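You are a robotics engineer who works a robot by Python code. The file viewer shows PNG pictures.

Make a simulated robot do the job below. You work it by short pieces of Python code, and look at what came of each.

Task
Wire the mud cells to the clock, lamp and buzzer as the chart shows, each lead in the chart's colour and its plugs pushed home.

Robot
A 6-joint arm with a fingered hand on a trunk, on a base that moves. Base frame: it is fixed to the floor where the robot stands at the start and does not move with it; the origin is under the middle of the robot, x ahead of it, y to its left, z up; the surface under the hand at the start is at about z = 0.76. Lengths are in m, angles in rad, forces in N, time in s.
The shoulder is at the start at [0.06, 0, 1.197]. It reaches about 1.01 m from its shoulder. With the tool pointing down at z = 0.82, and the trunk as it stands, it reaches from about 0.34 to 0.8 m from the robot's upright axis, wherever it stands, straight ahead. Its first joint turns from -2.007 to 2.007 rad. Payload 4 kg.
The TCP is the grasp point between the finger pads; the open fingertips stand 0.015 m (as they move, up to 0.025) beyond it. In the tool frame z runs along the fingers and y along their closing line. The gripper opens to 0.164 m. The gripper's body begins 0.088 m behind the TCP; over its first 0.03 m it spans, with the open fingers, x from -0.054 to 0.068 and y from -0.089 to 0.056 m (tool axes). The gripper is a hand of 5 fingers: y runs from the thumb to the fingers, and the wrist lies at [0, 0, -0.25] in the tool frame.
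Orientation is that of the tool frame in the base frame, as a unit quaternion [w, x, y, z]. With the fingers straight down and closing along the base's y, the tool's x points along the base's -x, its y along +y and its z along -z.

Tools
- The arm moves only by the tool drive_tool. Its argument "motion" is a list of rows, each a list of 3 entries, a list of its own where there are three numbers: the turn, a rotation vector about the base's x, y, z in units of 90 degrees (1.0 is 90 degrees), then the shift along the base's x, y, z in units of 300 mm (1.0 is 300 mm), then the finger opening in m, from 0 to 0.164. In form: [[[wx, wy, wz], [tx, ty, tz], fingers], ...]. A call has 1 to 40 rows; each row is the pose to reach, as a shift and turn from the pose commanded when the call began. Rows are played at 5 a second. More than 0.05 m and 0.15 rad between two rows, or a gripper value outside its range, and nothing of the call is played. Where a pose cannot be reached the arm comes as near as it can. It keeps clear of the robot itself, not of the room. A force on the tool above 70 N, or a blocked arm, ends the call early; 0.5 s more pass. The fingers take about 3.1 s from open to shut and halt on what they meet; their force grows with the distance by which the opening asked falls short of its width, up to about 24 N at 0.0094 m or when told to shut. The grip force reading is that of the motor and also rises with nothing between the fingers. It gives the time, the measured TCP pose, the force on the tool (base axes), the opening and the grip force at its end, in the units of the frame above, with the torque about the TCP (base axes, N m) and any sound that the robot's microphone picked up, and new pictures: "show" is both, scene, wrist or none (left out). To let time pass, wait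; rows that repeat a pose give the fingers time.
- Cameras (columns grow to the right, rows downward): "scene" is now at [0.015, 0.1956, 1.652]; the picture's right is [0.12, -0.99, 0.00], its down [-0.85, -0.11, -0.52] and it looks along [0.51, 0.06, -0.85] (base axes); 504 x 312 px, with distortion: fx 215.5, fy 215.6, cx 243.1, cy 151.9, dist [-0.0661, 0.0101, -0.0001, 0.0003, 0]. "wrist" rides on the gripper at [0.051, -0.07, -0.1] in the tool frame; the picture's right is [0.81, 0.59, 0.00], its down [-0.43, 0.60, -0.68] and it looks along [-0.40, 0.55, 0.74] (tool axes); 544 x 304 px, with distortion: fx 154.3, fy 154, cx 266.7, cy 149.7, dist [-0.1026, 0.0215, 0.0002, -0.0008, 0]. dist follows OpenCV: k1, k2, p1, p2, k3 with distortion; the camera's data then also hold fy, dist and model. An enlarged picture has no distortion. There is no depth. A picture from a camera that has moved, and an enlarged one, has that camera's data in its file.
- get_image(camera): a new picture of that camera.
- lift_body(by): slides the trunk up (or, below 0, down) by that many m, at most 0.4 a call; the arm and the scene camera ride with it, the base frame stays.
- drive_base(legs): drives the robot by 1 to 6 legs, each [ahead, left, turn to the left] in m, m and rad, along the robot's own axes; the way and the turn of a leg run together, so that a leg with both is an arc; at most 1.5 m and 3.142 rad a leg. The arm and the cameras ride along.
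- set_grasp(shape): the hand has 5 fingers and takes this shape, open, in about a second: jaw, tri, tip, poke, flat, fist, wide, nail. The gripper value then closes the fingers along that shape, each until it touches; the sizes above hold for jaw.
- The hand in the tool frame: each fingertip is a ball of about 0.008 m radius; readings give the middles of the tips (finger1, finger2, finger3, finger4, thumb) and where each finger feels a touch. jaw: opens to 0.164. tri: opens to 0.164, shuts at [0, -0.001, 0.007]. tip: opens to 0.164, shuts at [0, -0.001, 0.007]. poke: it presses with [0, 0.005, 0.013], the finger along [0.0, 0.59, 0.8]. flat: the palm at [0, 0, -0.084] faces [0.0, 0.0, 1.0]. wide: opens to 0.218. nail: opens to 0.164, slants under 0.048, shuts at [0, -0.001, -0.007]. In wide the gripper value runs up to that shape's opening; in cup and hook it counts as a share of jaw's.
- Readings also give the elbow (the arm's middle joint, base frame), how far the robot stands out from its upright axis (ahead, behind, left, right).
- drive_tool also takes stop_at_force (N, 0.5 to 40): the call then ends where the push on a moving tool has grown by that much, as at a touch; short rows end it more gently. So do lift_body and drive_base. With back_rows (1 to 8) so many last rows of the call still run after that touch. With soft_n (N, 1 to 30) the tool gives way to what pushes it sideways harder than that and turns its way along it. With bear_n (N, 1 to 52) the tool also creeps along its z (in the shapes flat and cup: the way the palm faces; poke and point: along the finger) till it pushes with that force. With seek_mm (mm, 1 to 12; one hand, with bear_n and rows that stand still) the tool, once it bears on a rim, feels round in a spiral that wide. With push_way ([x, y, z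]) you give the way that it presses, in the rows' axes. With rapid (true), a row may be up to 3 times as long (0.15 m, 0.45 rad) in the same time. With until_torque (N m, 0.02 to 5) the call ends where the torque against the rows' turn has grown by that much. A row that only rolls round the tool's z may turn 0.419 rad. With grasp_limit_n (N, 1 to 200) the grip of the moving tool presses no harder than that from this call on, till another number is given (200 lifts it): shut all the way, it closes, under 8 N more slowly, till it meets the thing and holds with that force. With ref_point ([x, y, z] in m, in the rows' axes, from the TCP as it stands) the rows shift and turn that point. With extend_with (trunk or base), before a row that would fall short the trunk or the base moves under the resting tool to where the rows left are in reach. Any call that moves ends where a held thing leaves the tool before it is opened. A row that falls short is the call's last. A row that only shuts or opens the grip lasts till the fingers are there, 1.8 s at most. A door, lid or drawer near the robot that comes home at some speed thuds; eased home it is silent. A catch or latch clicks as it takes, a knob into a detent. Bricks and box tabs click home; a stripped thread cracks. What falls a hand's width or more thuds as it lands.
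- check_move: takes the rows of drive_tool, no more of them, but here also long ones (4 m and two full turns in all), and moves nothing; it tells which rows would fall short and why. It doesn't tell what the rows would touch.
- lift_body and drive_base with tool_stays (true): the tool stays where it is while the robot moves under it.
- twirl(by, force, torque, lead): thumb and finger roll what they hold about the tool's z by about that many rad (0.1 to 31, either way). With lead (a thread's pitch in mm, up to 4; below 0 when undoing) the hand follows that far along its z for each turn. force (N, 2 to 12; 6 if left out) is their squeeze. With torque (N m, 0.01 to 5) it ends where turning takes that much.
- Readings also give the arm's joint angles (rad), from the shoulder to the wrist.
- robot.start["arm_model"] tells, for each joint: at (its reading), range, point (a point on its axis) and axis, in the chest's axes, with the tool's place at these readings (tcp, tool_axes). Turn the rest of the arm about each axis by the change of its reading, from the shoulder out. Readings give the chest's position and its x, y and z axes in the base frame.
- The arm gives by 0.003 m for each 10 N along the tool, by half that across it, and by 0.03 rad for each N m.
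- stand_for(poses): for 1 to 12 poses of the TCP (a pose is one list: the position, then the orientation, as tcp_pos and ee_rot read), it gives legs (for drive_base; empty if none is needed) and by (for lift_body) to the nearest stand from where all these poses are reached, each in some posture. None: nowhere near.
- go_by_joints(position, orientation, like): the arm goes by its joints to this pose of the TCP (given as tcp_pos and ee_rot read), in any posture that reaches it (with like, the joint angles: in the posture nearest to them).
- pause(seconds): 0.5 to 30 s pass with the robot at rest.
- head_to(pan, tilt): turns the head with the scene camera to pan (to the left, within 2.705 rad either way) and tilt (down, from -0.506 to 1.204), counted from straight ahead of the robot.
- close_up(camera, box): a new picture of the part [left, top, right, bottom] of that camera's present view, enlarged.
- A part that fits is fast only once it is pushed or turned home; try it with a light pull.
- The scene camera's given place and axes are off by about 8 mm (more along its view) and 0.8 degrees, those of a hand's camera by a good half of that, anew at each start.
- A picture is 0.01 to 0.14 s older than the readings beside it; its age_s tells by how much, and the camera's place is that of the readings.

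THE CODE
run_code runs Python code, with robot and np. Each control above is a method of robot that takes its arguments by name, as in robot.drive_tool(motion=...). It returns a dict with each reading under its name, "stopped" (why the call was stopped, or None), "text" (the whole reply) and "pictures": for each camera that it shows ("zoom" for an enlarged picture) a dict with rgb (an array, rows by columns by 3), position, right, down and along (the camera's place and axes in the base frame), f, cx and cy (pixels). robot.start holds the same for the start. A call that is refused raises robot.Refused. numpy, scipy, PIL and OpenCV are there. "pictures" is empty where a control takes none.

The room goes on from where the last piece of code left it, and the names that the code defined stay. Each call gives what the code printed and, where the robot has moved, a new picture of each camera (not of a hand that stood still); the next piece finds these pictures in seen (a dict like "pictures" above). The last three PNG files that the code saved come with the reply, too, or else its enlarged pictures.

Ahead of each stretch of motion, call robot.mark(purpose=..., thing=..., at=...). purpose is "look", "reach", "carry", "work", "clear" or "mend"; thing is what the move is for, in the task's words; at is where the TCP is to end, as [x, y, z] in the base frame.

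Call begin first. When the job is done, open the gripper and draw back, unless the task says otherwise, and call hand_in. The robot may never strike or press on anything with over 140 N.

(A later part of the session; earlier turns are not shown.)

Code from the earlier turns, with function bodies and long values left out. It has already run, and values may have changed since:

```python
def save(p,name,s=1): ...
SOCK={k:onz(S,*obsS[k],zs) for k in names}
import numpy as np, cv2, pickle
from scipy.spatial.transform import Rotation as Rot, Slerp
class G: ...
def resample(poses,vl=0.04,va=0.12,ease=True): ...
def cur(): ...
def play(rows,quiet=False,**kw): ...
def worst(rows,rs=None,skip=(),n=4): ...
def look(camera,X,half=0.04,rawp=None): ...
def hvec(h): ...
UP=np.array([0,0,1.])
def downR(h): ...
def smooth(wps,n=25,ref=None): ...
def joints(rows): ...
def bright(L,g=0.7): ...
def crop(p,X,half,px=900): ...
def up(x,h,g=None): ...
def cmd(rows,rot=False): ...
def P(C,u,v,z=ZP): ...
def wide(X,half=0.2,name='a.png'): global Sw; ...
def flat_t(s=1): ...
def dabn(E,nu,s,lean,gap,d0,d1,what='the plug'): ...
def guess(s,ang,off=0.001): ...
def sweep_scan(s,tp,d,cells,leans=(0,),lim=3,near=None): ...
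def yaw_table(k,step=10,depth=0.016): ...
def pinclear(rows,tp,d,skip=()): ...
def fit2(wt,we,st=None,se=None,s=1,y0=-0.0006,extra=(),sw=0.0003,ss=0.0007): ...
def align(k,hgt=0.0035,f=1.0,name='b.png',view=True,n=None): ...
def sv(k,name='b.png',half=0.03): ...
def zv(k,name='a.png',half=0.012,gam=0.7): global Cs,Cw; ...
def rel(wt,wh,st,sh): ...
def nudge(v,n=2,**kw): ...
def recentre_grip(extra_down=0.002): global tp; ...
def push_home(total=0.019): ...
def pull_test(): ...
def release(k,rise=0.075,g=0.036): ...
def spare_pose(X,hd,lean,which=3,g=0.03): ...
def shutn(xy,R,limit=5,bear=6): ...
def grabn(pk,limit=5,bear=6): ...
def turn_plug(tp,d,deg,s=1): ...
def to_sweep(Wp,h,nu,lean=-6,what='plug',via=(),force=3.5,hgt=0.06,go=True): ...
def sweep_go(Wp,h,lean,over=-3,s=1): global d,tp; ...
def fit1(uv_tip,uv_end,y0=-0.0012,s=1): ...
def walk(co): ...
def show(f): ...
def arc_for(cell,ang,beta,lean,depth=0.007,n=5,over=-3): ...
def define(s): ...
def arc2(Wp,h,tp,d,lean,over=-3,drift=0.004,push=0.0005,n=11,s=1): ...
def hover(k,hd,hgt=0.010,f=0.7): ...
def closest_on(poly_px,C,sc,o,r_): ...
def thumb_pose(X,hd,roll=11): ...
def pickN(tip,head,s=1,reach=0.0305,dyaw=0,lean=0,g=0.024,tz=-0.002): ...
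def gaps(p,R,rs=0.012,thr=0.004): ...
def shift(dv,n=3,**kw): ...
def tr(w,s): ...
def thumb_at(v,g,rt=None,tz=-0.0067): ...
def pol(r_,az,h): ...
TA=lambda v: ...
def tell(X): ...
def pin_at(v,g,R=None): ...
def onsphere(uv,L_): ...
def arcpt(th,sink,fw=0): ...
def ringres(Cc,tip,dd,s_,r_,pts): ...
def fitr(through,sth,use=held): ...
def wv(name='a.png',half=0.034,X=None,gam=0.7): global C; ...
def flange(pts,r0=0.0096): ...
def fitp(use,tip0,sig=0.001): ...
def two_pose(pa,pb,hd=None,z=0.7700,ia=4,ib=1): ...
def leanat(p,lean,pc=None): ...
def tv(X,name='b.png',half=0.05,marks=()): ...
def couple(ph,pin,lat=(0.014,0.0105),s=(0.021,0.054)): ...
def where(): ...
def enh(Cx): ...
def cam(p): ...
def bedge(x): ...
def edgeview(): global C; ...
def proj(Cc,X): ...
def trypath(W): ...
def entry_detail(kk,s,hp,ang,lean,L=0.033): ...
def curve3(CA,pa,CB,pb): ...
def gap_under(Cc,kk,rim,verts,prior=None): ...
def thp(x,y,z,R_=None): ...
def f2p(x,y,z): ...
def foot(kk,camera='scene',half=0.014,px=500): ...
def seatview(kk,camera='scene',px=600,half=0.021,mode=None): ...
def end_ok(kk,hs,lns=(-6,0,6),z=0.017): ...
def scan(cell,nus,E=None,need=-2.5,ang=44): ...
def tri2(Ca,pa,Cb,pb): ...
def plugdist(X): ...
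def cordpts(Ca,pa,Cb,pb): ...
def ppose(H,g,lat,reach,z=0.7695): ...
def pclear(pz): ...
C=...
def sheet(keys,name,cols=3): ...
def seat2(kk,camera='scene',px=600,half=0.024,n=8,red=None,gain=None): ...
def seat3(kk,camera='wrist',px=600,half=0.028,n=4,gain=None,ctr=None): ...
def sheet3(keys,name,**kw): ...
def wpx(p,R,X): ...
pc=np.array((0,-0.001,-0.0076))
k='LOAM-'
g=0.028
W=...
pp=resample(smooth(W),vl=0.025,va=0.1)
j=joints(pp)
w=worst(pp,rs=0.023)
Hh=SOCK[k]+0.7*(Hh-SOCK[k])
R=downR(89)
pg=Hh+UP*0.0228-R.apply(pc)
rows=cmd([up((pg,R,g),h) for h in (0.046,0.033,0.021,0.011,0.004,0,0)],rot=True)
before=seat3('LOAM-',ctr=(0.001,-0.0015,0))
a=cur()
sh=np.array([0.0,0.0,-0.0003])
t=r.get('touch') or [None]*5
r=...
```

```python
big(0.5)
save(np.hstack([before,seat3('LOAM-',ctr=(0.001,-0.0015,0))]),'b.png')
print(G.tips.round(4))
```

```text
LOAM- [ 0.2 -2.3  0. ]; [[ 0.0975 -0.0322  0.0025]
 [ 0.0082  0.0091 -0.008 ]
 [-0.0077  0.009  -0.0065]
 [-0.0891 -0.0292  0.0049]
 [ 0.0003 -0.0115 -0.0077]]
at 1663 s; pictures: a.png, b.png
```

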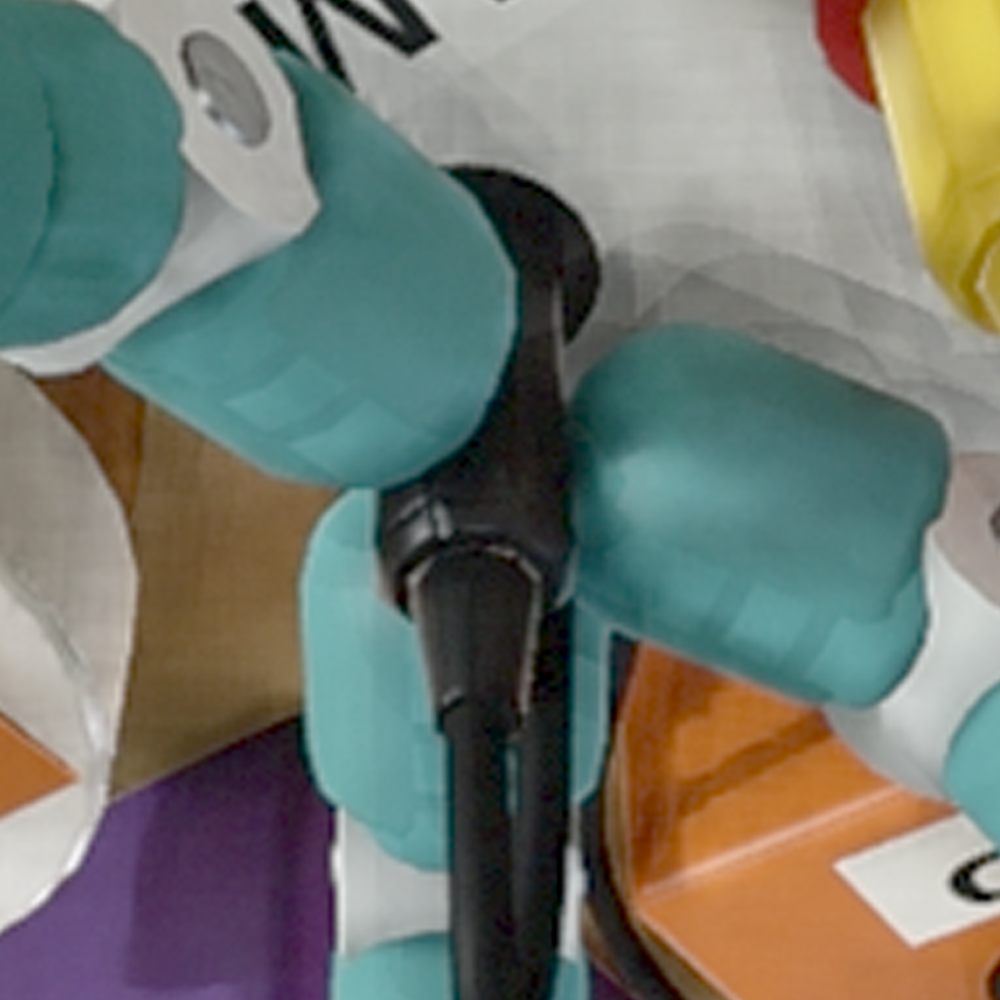

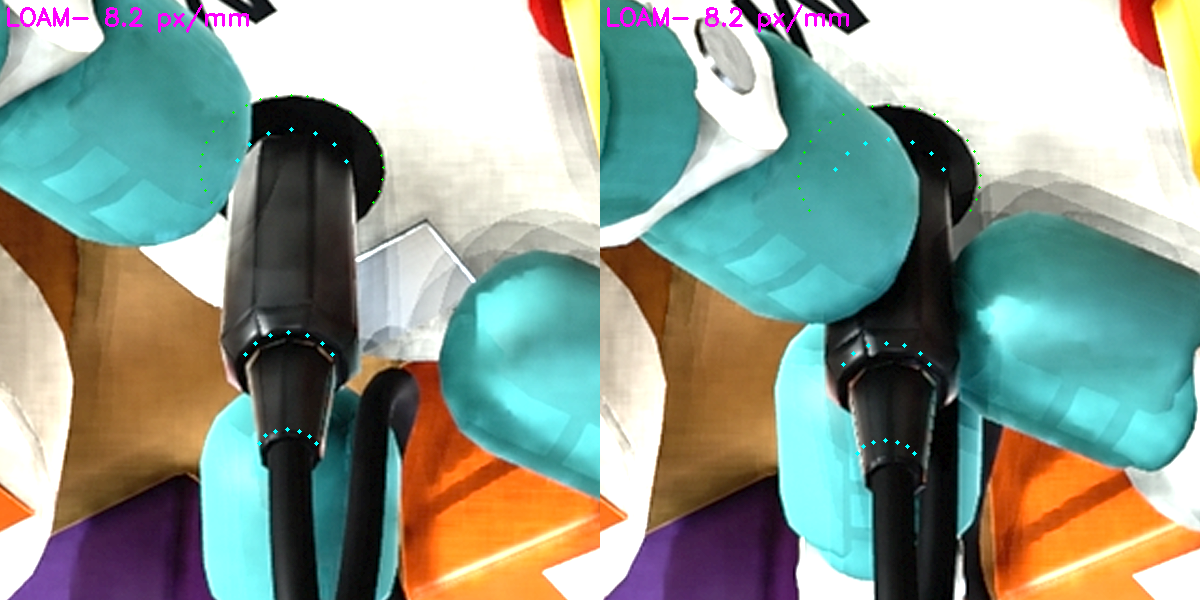

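```python
a=cur()
R2=Rot.from_rotvec(np.cross(UP,hvec(89))*np.radians(0.8))*a[1]
c0=a[0]+a[1].apply(pc)
def at_(dv): return (c0+np.array(dv)-R2.apply(pc),R2,0.0)
robot.mark(purpose='work',thing='push the plug home in LOAM−',at=[float(v) for v in G.p-UP*0.001])
r=play([at_((-0.001,0.0002,0.0005)),at_((-0.0018,0.0004,0)),at_((-0.0018,0.0004,-0.0015)),at_((-0.0018,0.0004,-0.0015)),at_((-0.0018,0.0004,-0.0015))],grasp_limit_n=13)
print(r.get('mean force'),r.get('heard'))
save(np.hstack([before,seat3('LOAM-',ctr=(0.001,-0.0015,0))]),'b.png')
```

```text
1664.4  tcp [0.5908, 0.2138, 0.8327] F [-2.2, 1.8, 10.1] gap 0.0079 12.4 touch [None, [0.003, 0.0062, -0.0052], [-0.0052, 0.0051, -0.0081], [-0.0892, -0.0296, 0.0118], [0.0006, -0.0066, -0.0051]]  j [0.24, 0.52, 1.81, -0.02, 0.81, -0.21]
    off target mm [0.1 0.5 3.3] deg [-0.09 -0.25 -0.08]
[-1.73, 1.14, 8.77] None
LOAM- [ 0.4 -0.7  0. ];
at 1664 s; pictures: scene, wrist, b.png
```

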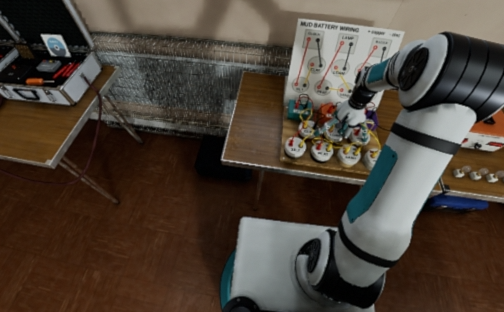

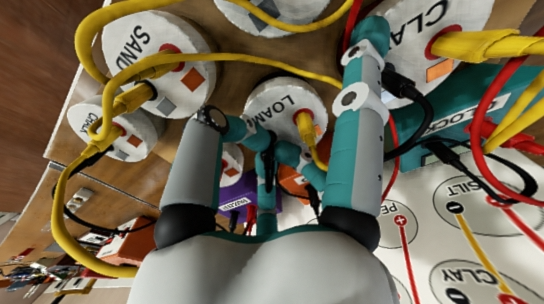

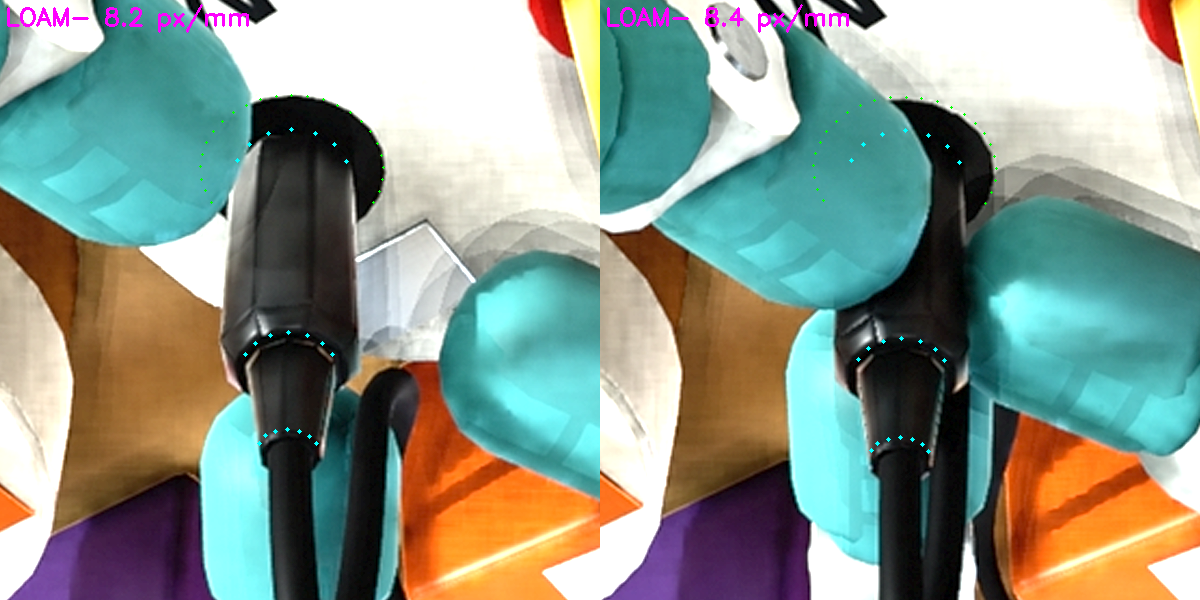

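```python
a=cur(); F_=max(0,G.r['force'][2]); b=(a[0]+UP*F_*0.00035,a[1])
robot.mark(purpose='clear',thing='plug in LOAM−',at=[0.59,0.215,0.96])
r=play([(b[0],b[1],0.0),(b[0],b[1],0.028)],grasp_limit_n=200)
save(np.hstack([before,seat3('LOAM-',ctr=(0.001,-0.0015,0)),seat3('LOAM+',ctr=(0.001,-0.0015,0))]),'b.png')
```

```text
1665.9  tcp [0.5889, 0.2132, 0.8325] F [0.1, 0.5, 0.4] gap 0.0291 0.0 touch None  j [0.24, 0.52, 1.81, -0.02, 0.81, -0.21]
    off target mm [-1.8 -0.1 -0.4] deg [-0.09 -0.09 -0.08]
LOAM- [-0.9 -2.   0. ]; LOAM+ [-0.9 -1.8  0. ];
at 1666 s; pictures: scene, wrist, b.png
```

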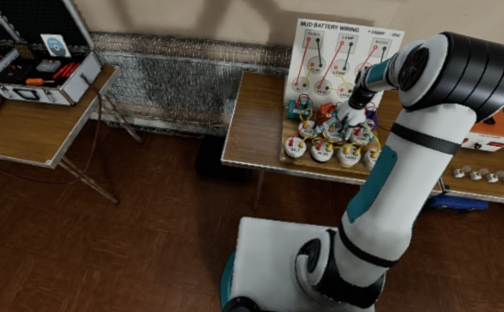

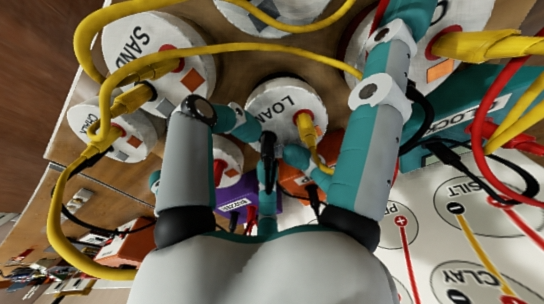

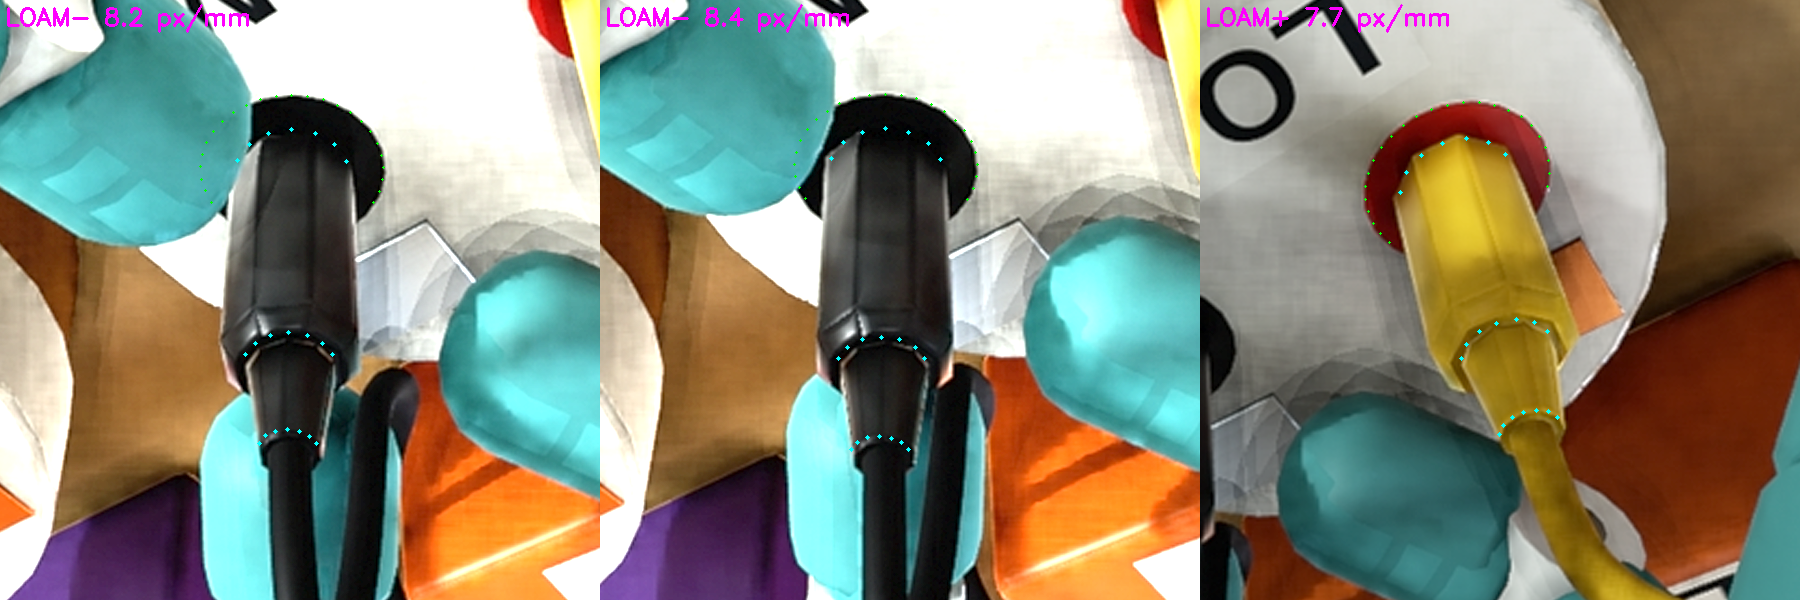

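```python
a=cur(); g=0.028
W=[a,up(a,0.04),up(a,0.09),(a[0]+np.array([-0.004,0.006,0.135]),downR(89),g)]
rows=resample(smooth(W),vl=0.012,va=0.08)
robot.mark(purpose='clear',thing='plug in LOAM−',at=[float(v) for v in W[-1][0]])
r=play(rows,stop_at_force=2)
wide(np.array([0.58,0.22,0.89]),0.2,'c.png')
```

```text
1671.7  tcp [0.5858, 0.2192, 0.9668] F [0.3, -0.5, -1.1] gap 0.0291 0.1 touch None  j [0.24, 0.31, 1.73, 0.0, 1.09, -0.23]
    off target mm [-0.9 -0.1 -1.1] deg [-0.   -0.32  0.27]
at 1672 s; pictures: scene, wrist, c.png
```

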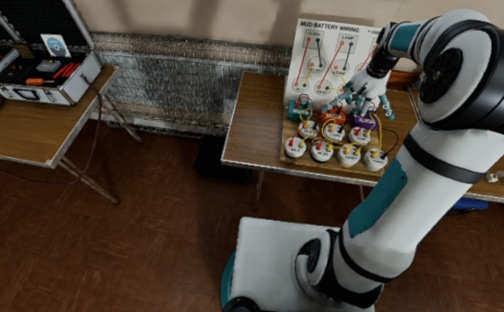

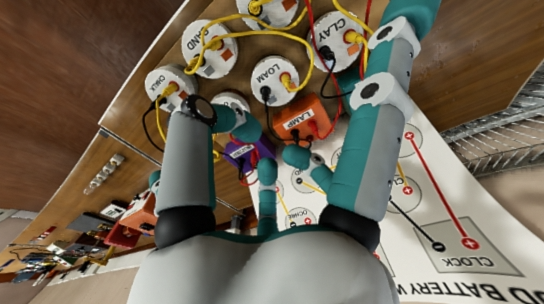

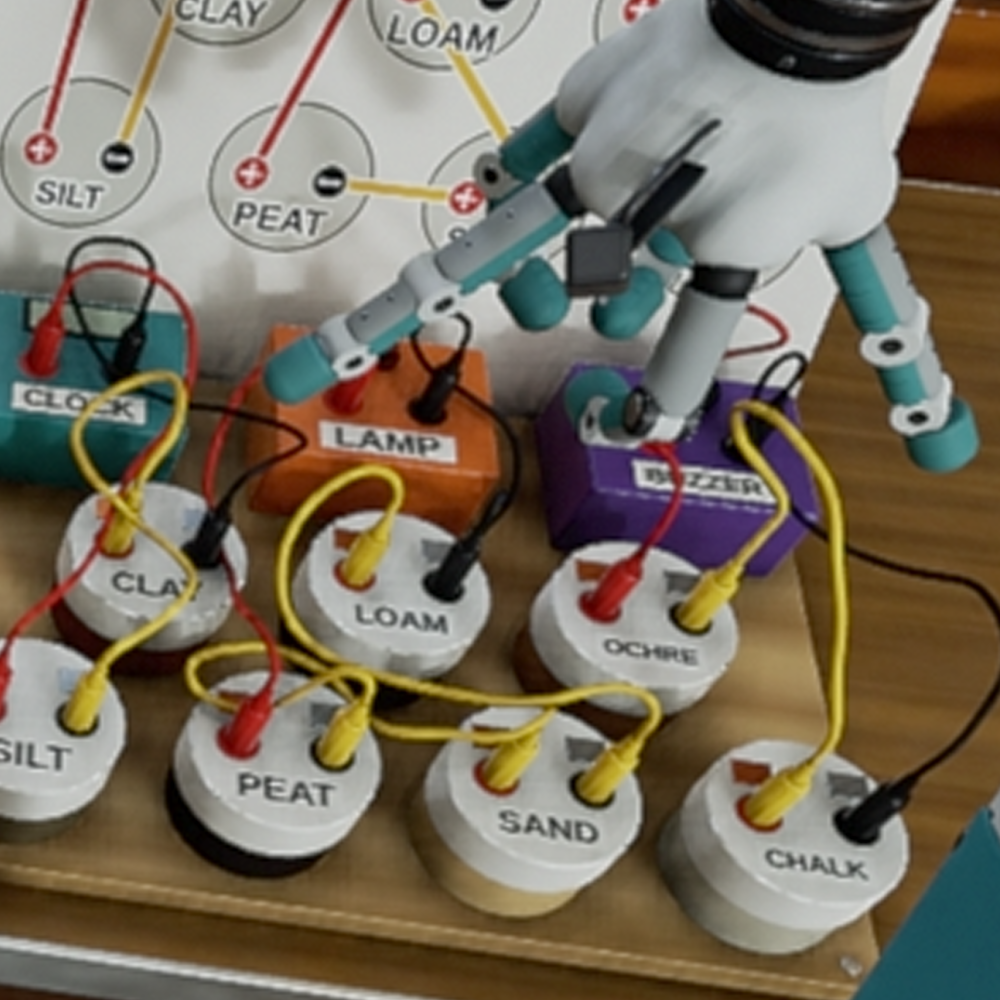

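```python
X=np.array([0.83,0.22,0.96]); Cch=crop(bright(look('scene',X,0.26),0.9),X,0.25,1000); save(Cch['rgb'],'c.png')
a=cur()
W=[a,(np.array([0.565,0.27,1.01]),downR(88),0.045),(np.array([0.51,0.39,1.03]),downR(85),0.07),(np.array([0.46,0.49,1.03]),downR(82),0.09)]
pp=resample(smooth(W),vl=0.035,va=0.1)
G.spare='out'; j=joints(pp); w=worst(pp,rs=0.05); G.spare='now'
print(len(pp),j['err'],j['step'],j['j6'],w[:2])
if j['err']<0.002 and w[0][0]>10:
    robot.mark(purpose='clear',thing='board with the wired cells',at=[0.46,0.49,1.03])
    r=play(pp)
    sheet3(['BUZZER+','BUZZER-','LOAM-','LOAM+','OCHRE+','OCHRE-'],'a.png')
    sheet3(['CLOCK+','CLOCK-','LAMP-','CLAY+','CLAY-','PEAT+'],'b.png')
```

```text
11 0.0 [0.08, 0.06, 0.04, 0.0, 0.03, 0.09] (np.float64(1.11), np.float64(1.18)) [(111.8, 'plug LOAM+', 'tip1', 0), (112.5, 'plug LOAM-', 'tip2', 0)]
1674.4  tcp [0.459, 0.492, 1.0277] F [-0.2, 0.2, 0.0] gap 0.084 0.0 touch None  j [-0.36, -0.05, 2.02, -0.0, 1.17, 0.5]
    off target mm [-1.   2.  -2.3] deg [-0.11 -0.4   0.3 ]
BUZZER+ [-0.3 -0.7  0. ]; BUZZER- [-0.3 -0.3  0. ]; LOAM- [-0.5 -0.3  0. ]; LOAM+ [-0.5  0.1  0. ]; OCHRE+ [-0.3 -0.6  0. ]; OCHRE- [-0.2 -0.7  0. ]; CLOCK+ [-1.6  0.4  0. ]; CLOCK- [-1.2  0.4  0. ]; LAMP- [-0.8 -0.1  0. ]; CLAY+ [-1.   0.4  0. ]; CLAY- [-0.9  0.4  0. ]; PEAT+ [-0.8  0.   0. ];
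at 1674 s; pictures: scene, wrist, c.png, a.png, b.png
```

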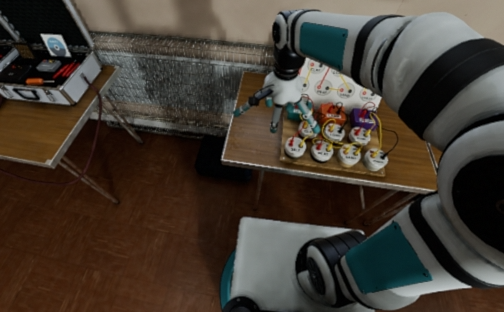

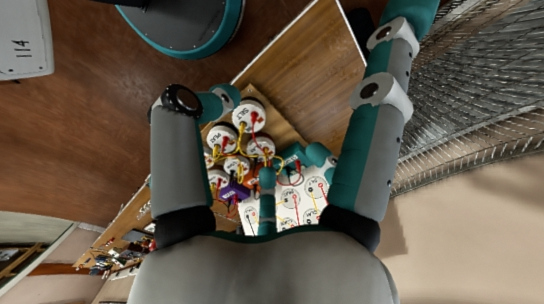

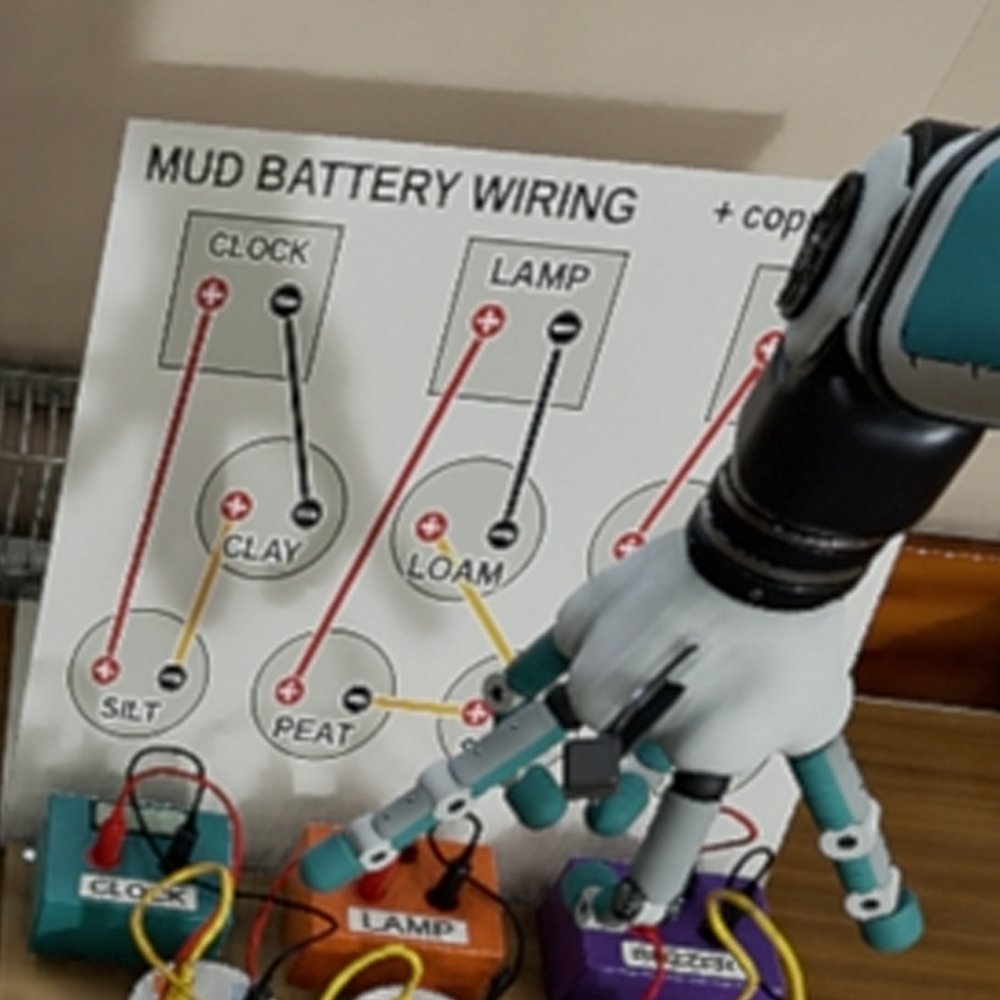

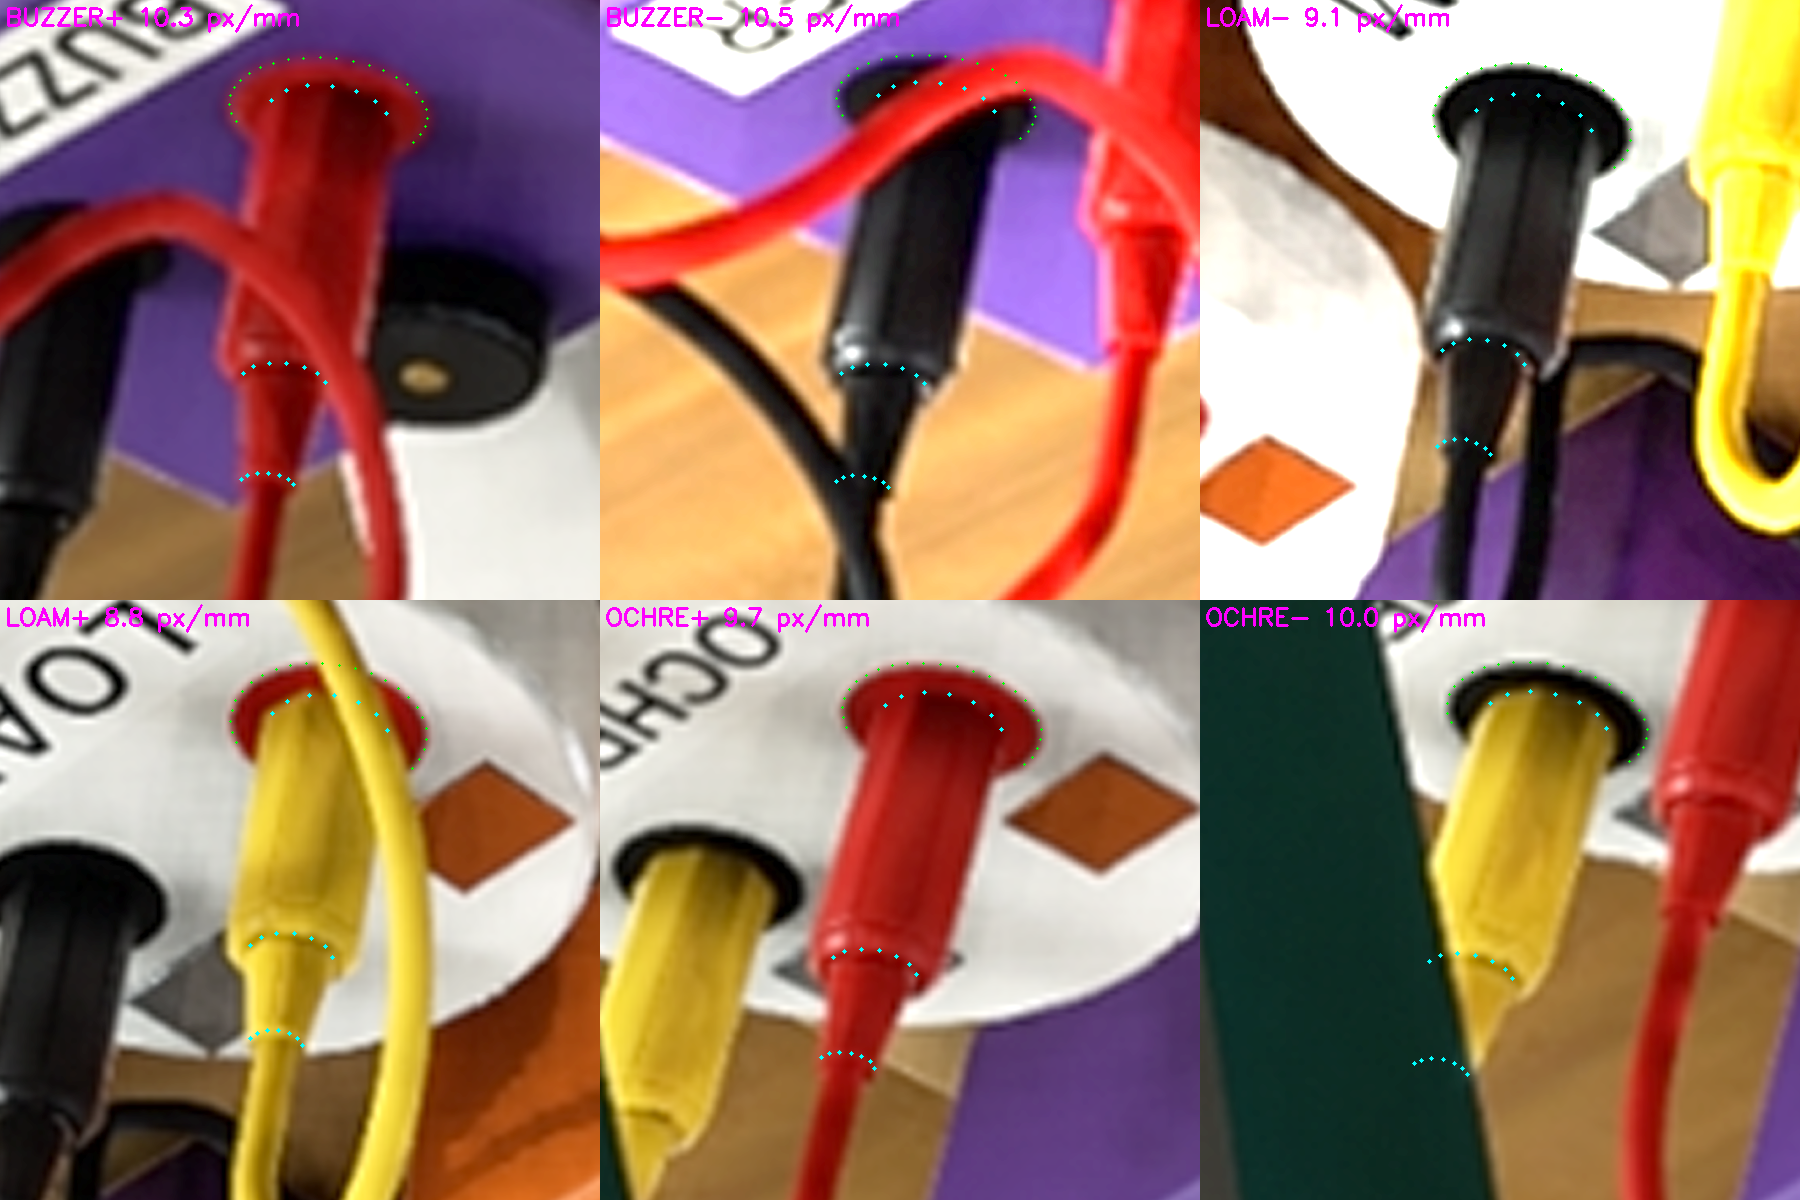

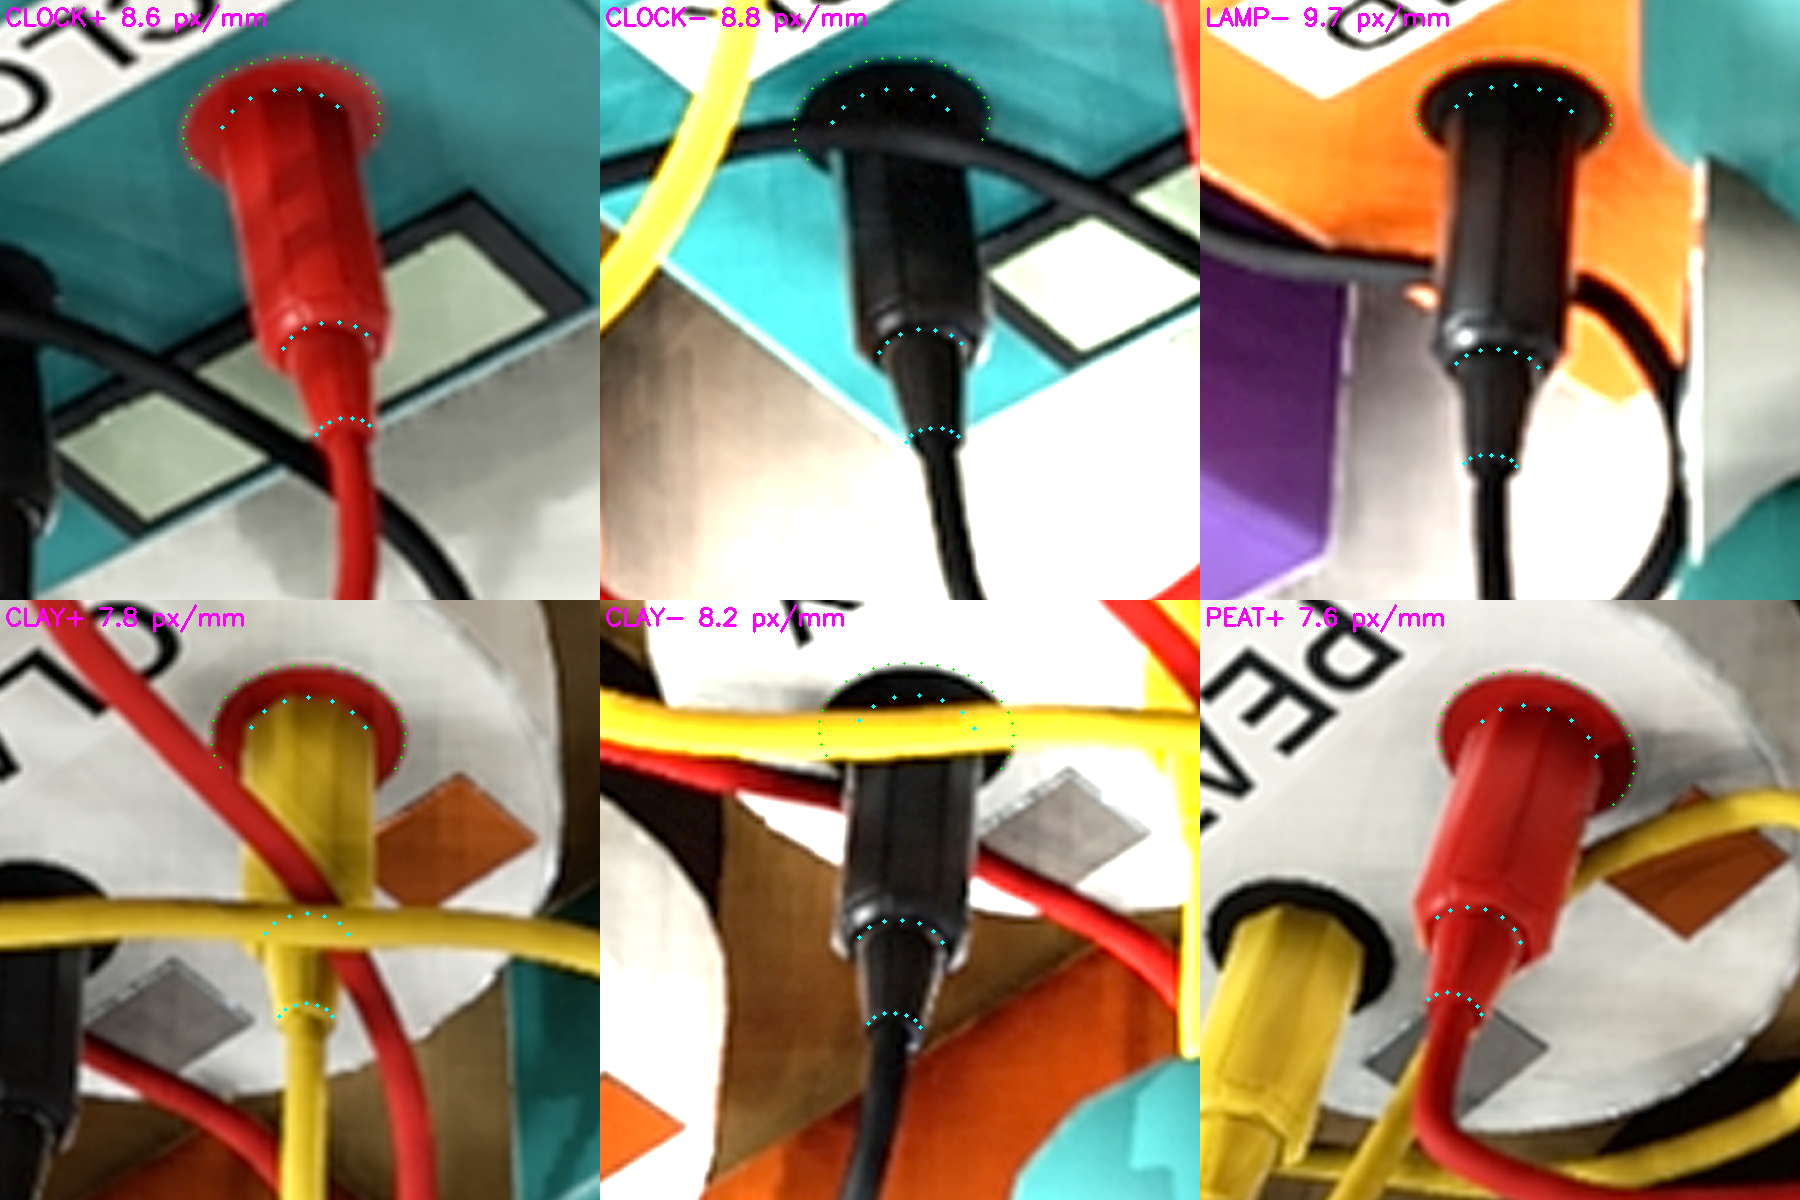

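```python
ims=[seat2(kk,n=4) for kk in ('LAMP+','SAND+','SAND-','CHALK+','CHALK-','PEAT-')]
save(np.vstack([np.hstack(ims[:3]),np.hstack(ims[3:])]),'a.png')
wide(np.array([0.60,0.22,0.84]),0.25,'b.png')
```

```text
LAMP+ [-0.3 -0.3  0. ]
SAND+ [0.8 0.  0. ]
SAND- [-0.1  0.2  0. ]
CHALK+ [ 0.8 -0.3  0. ]
CHALK- [0.  0.4 0. ]
PEAT- [0.2 0.2 0. ]
at 1674 s; pictures: a.png, b.png
```

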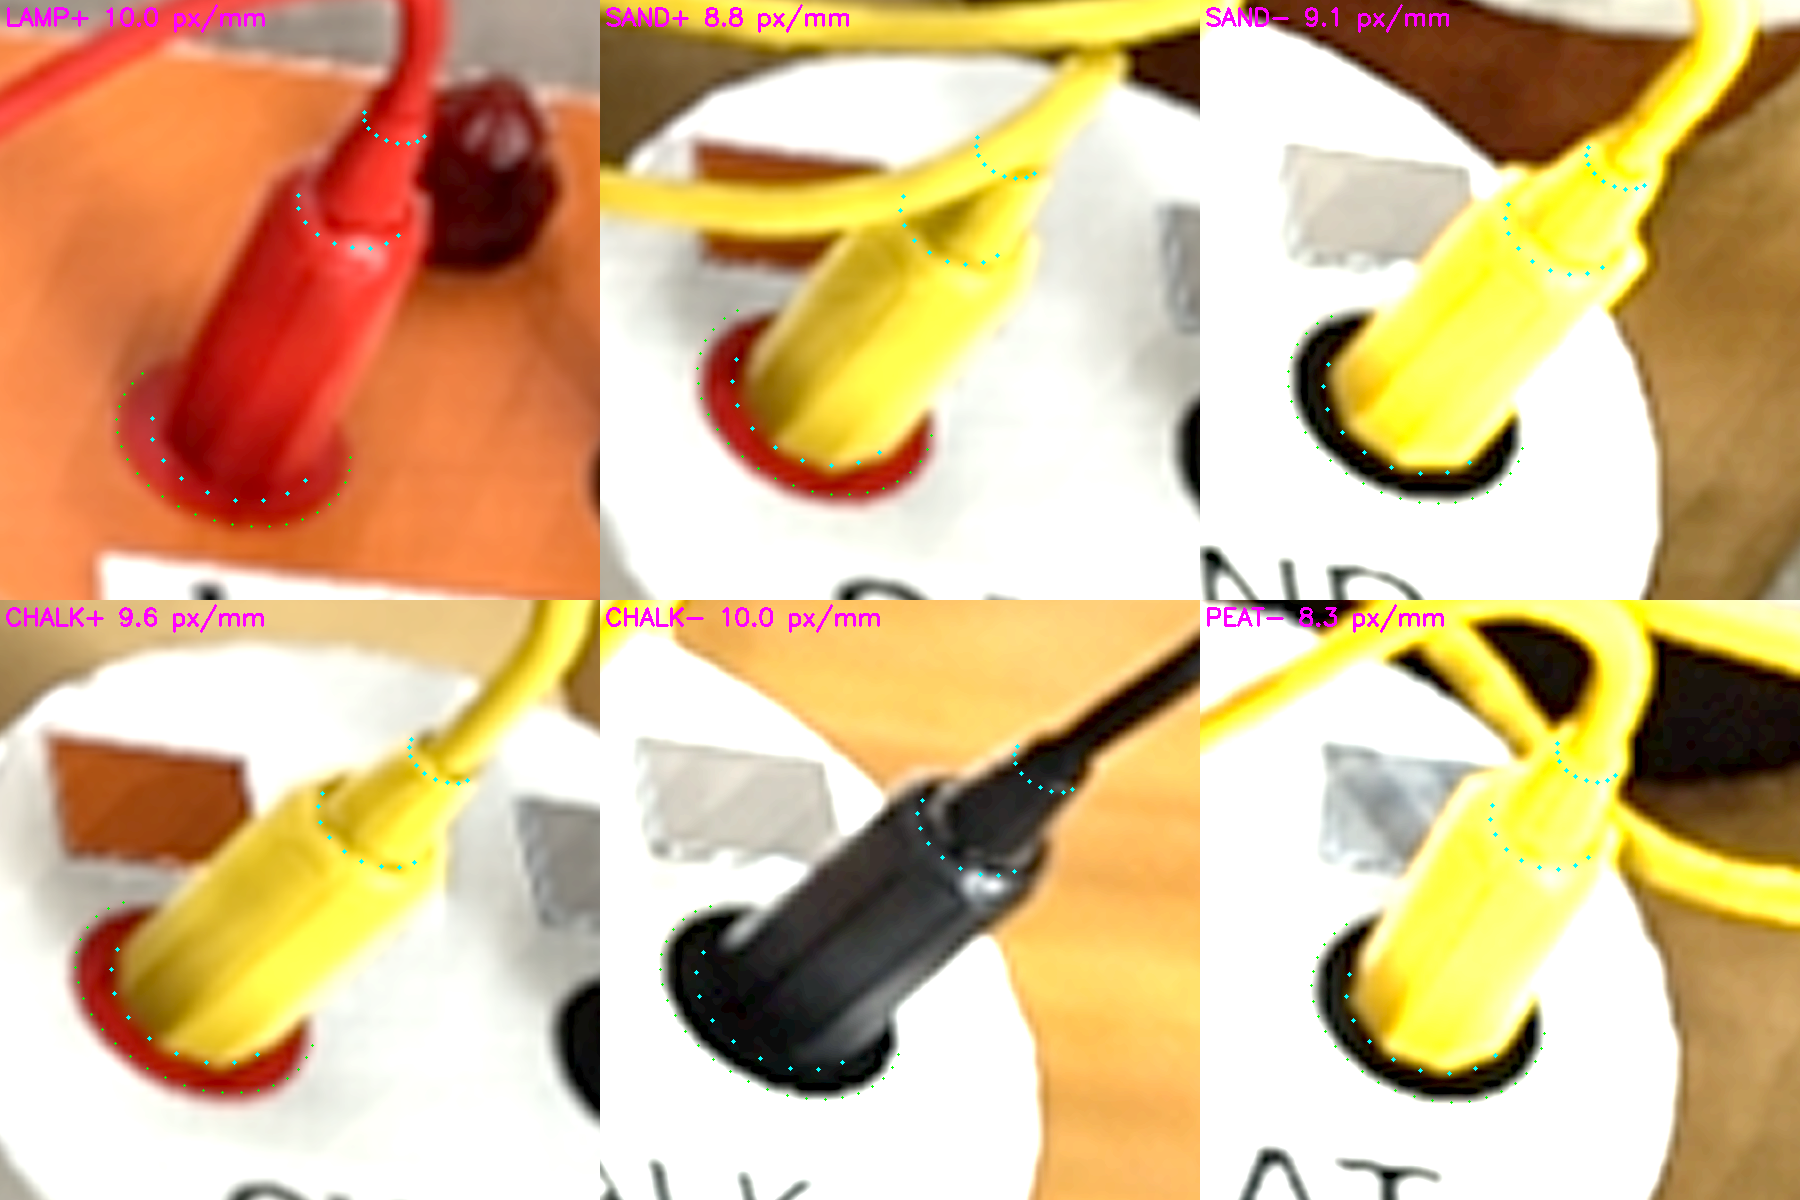

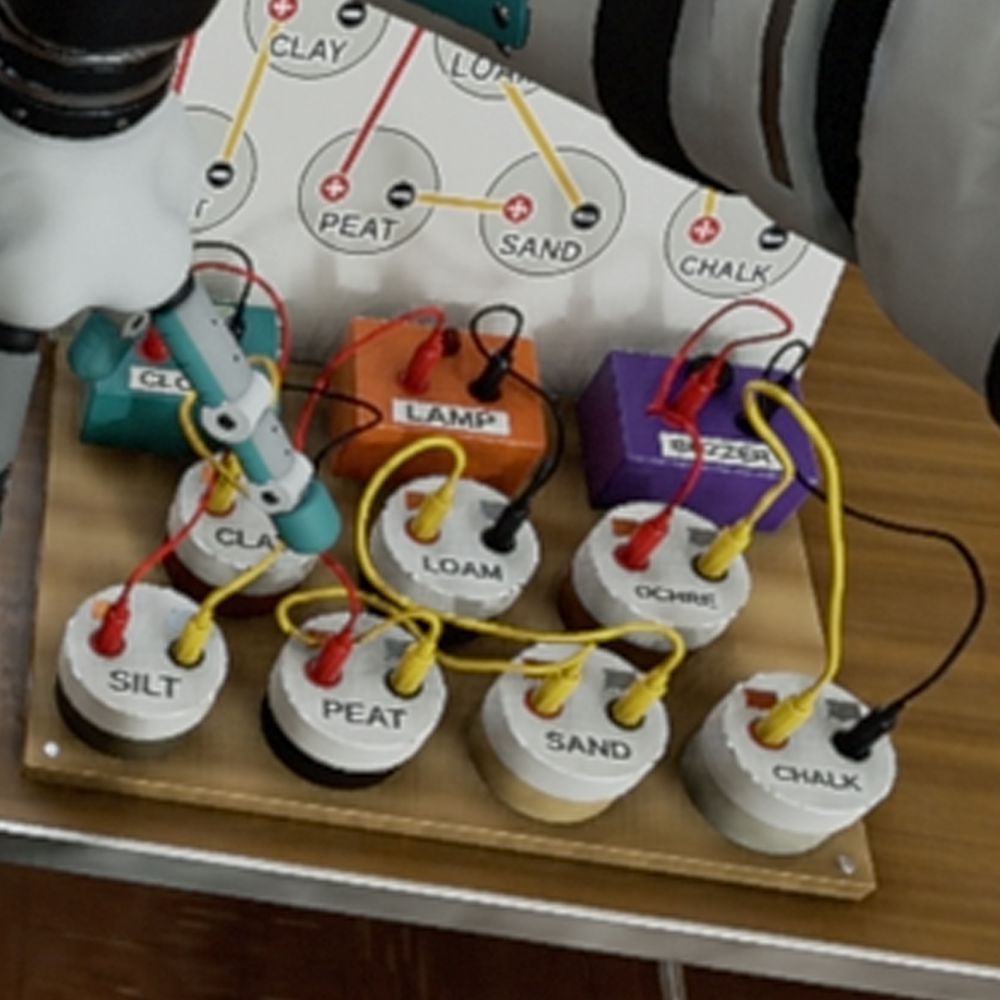

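Request:
hand_in()

```text
Handed in.
```

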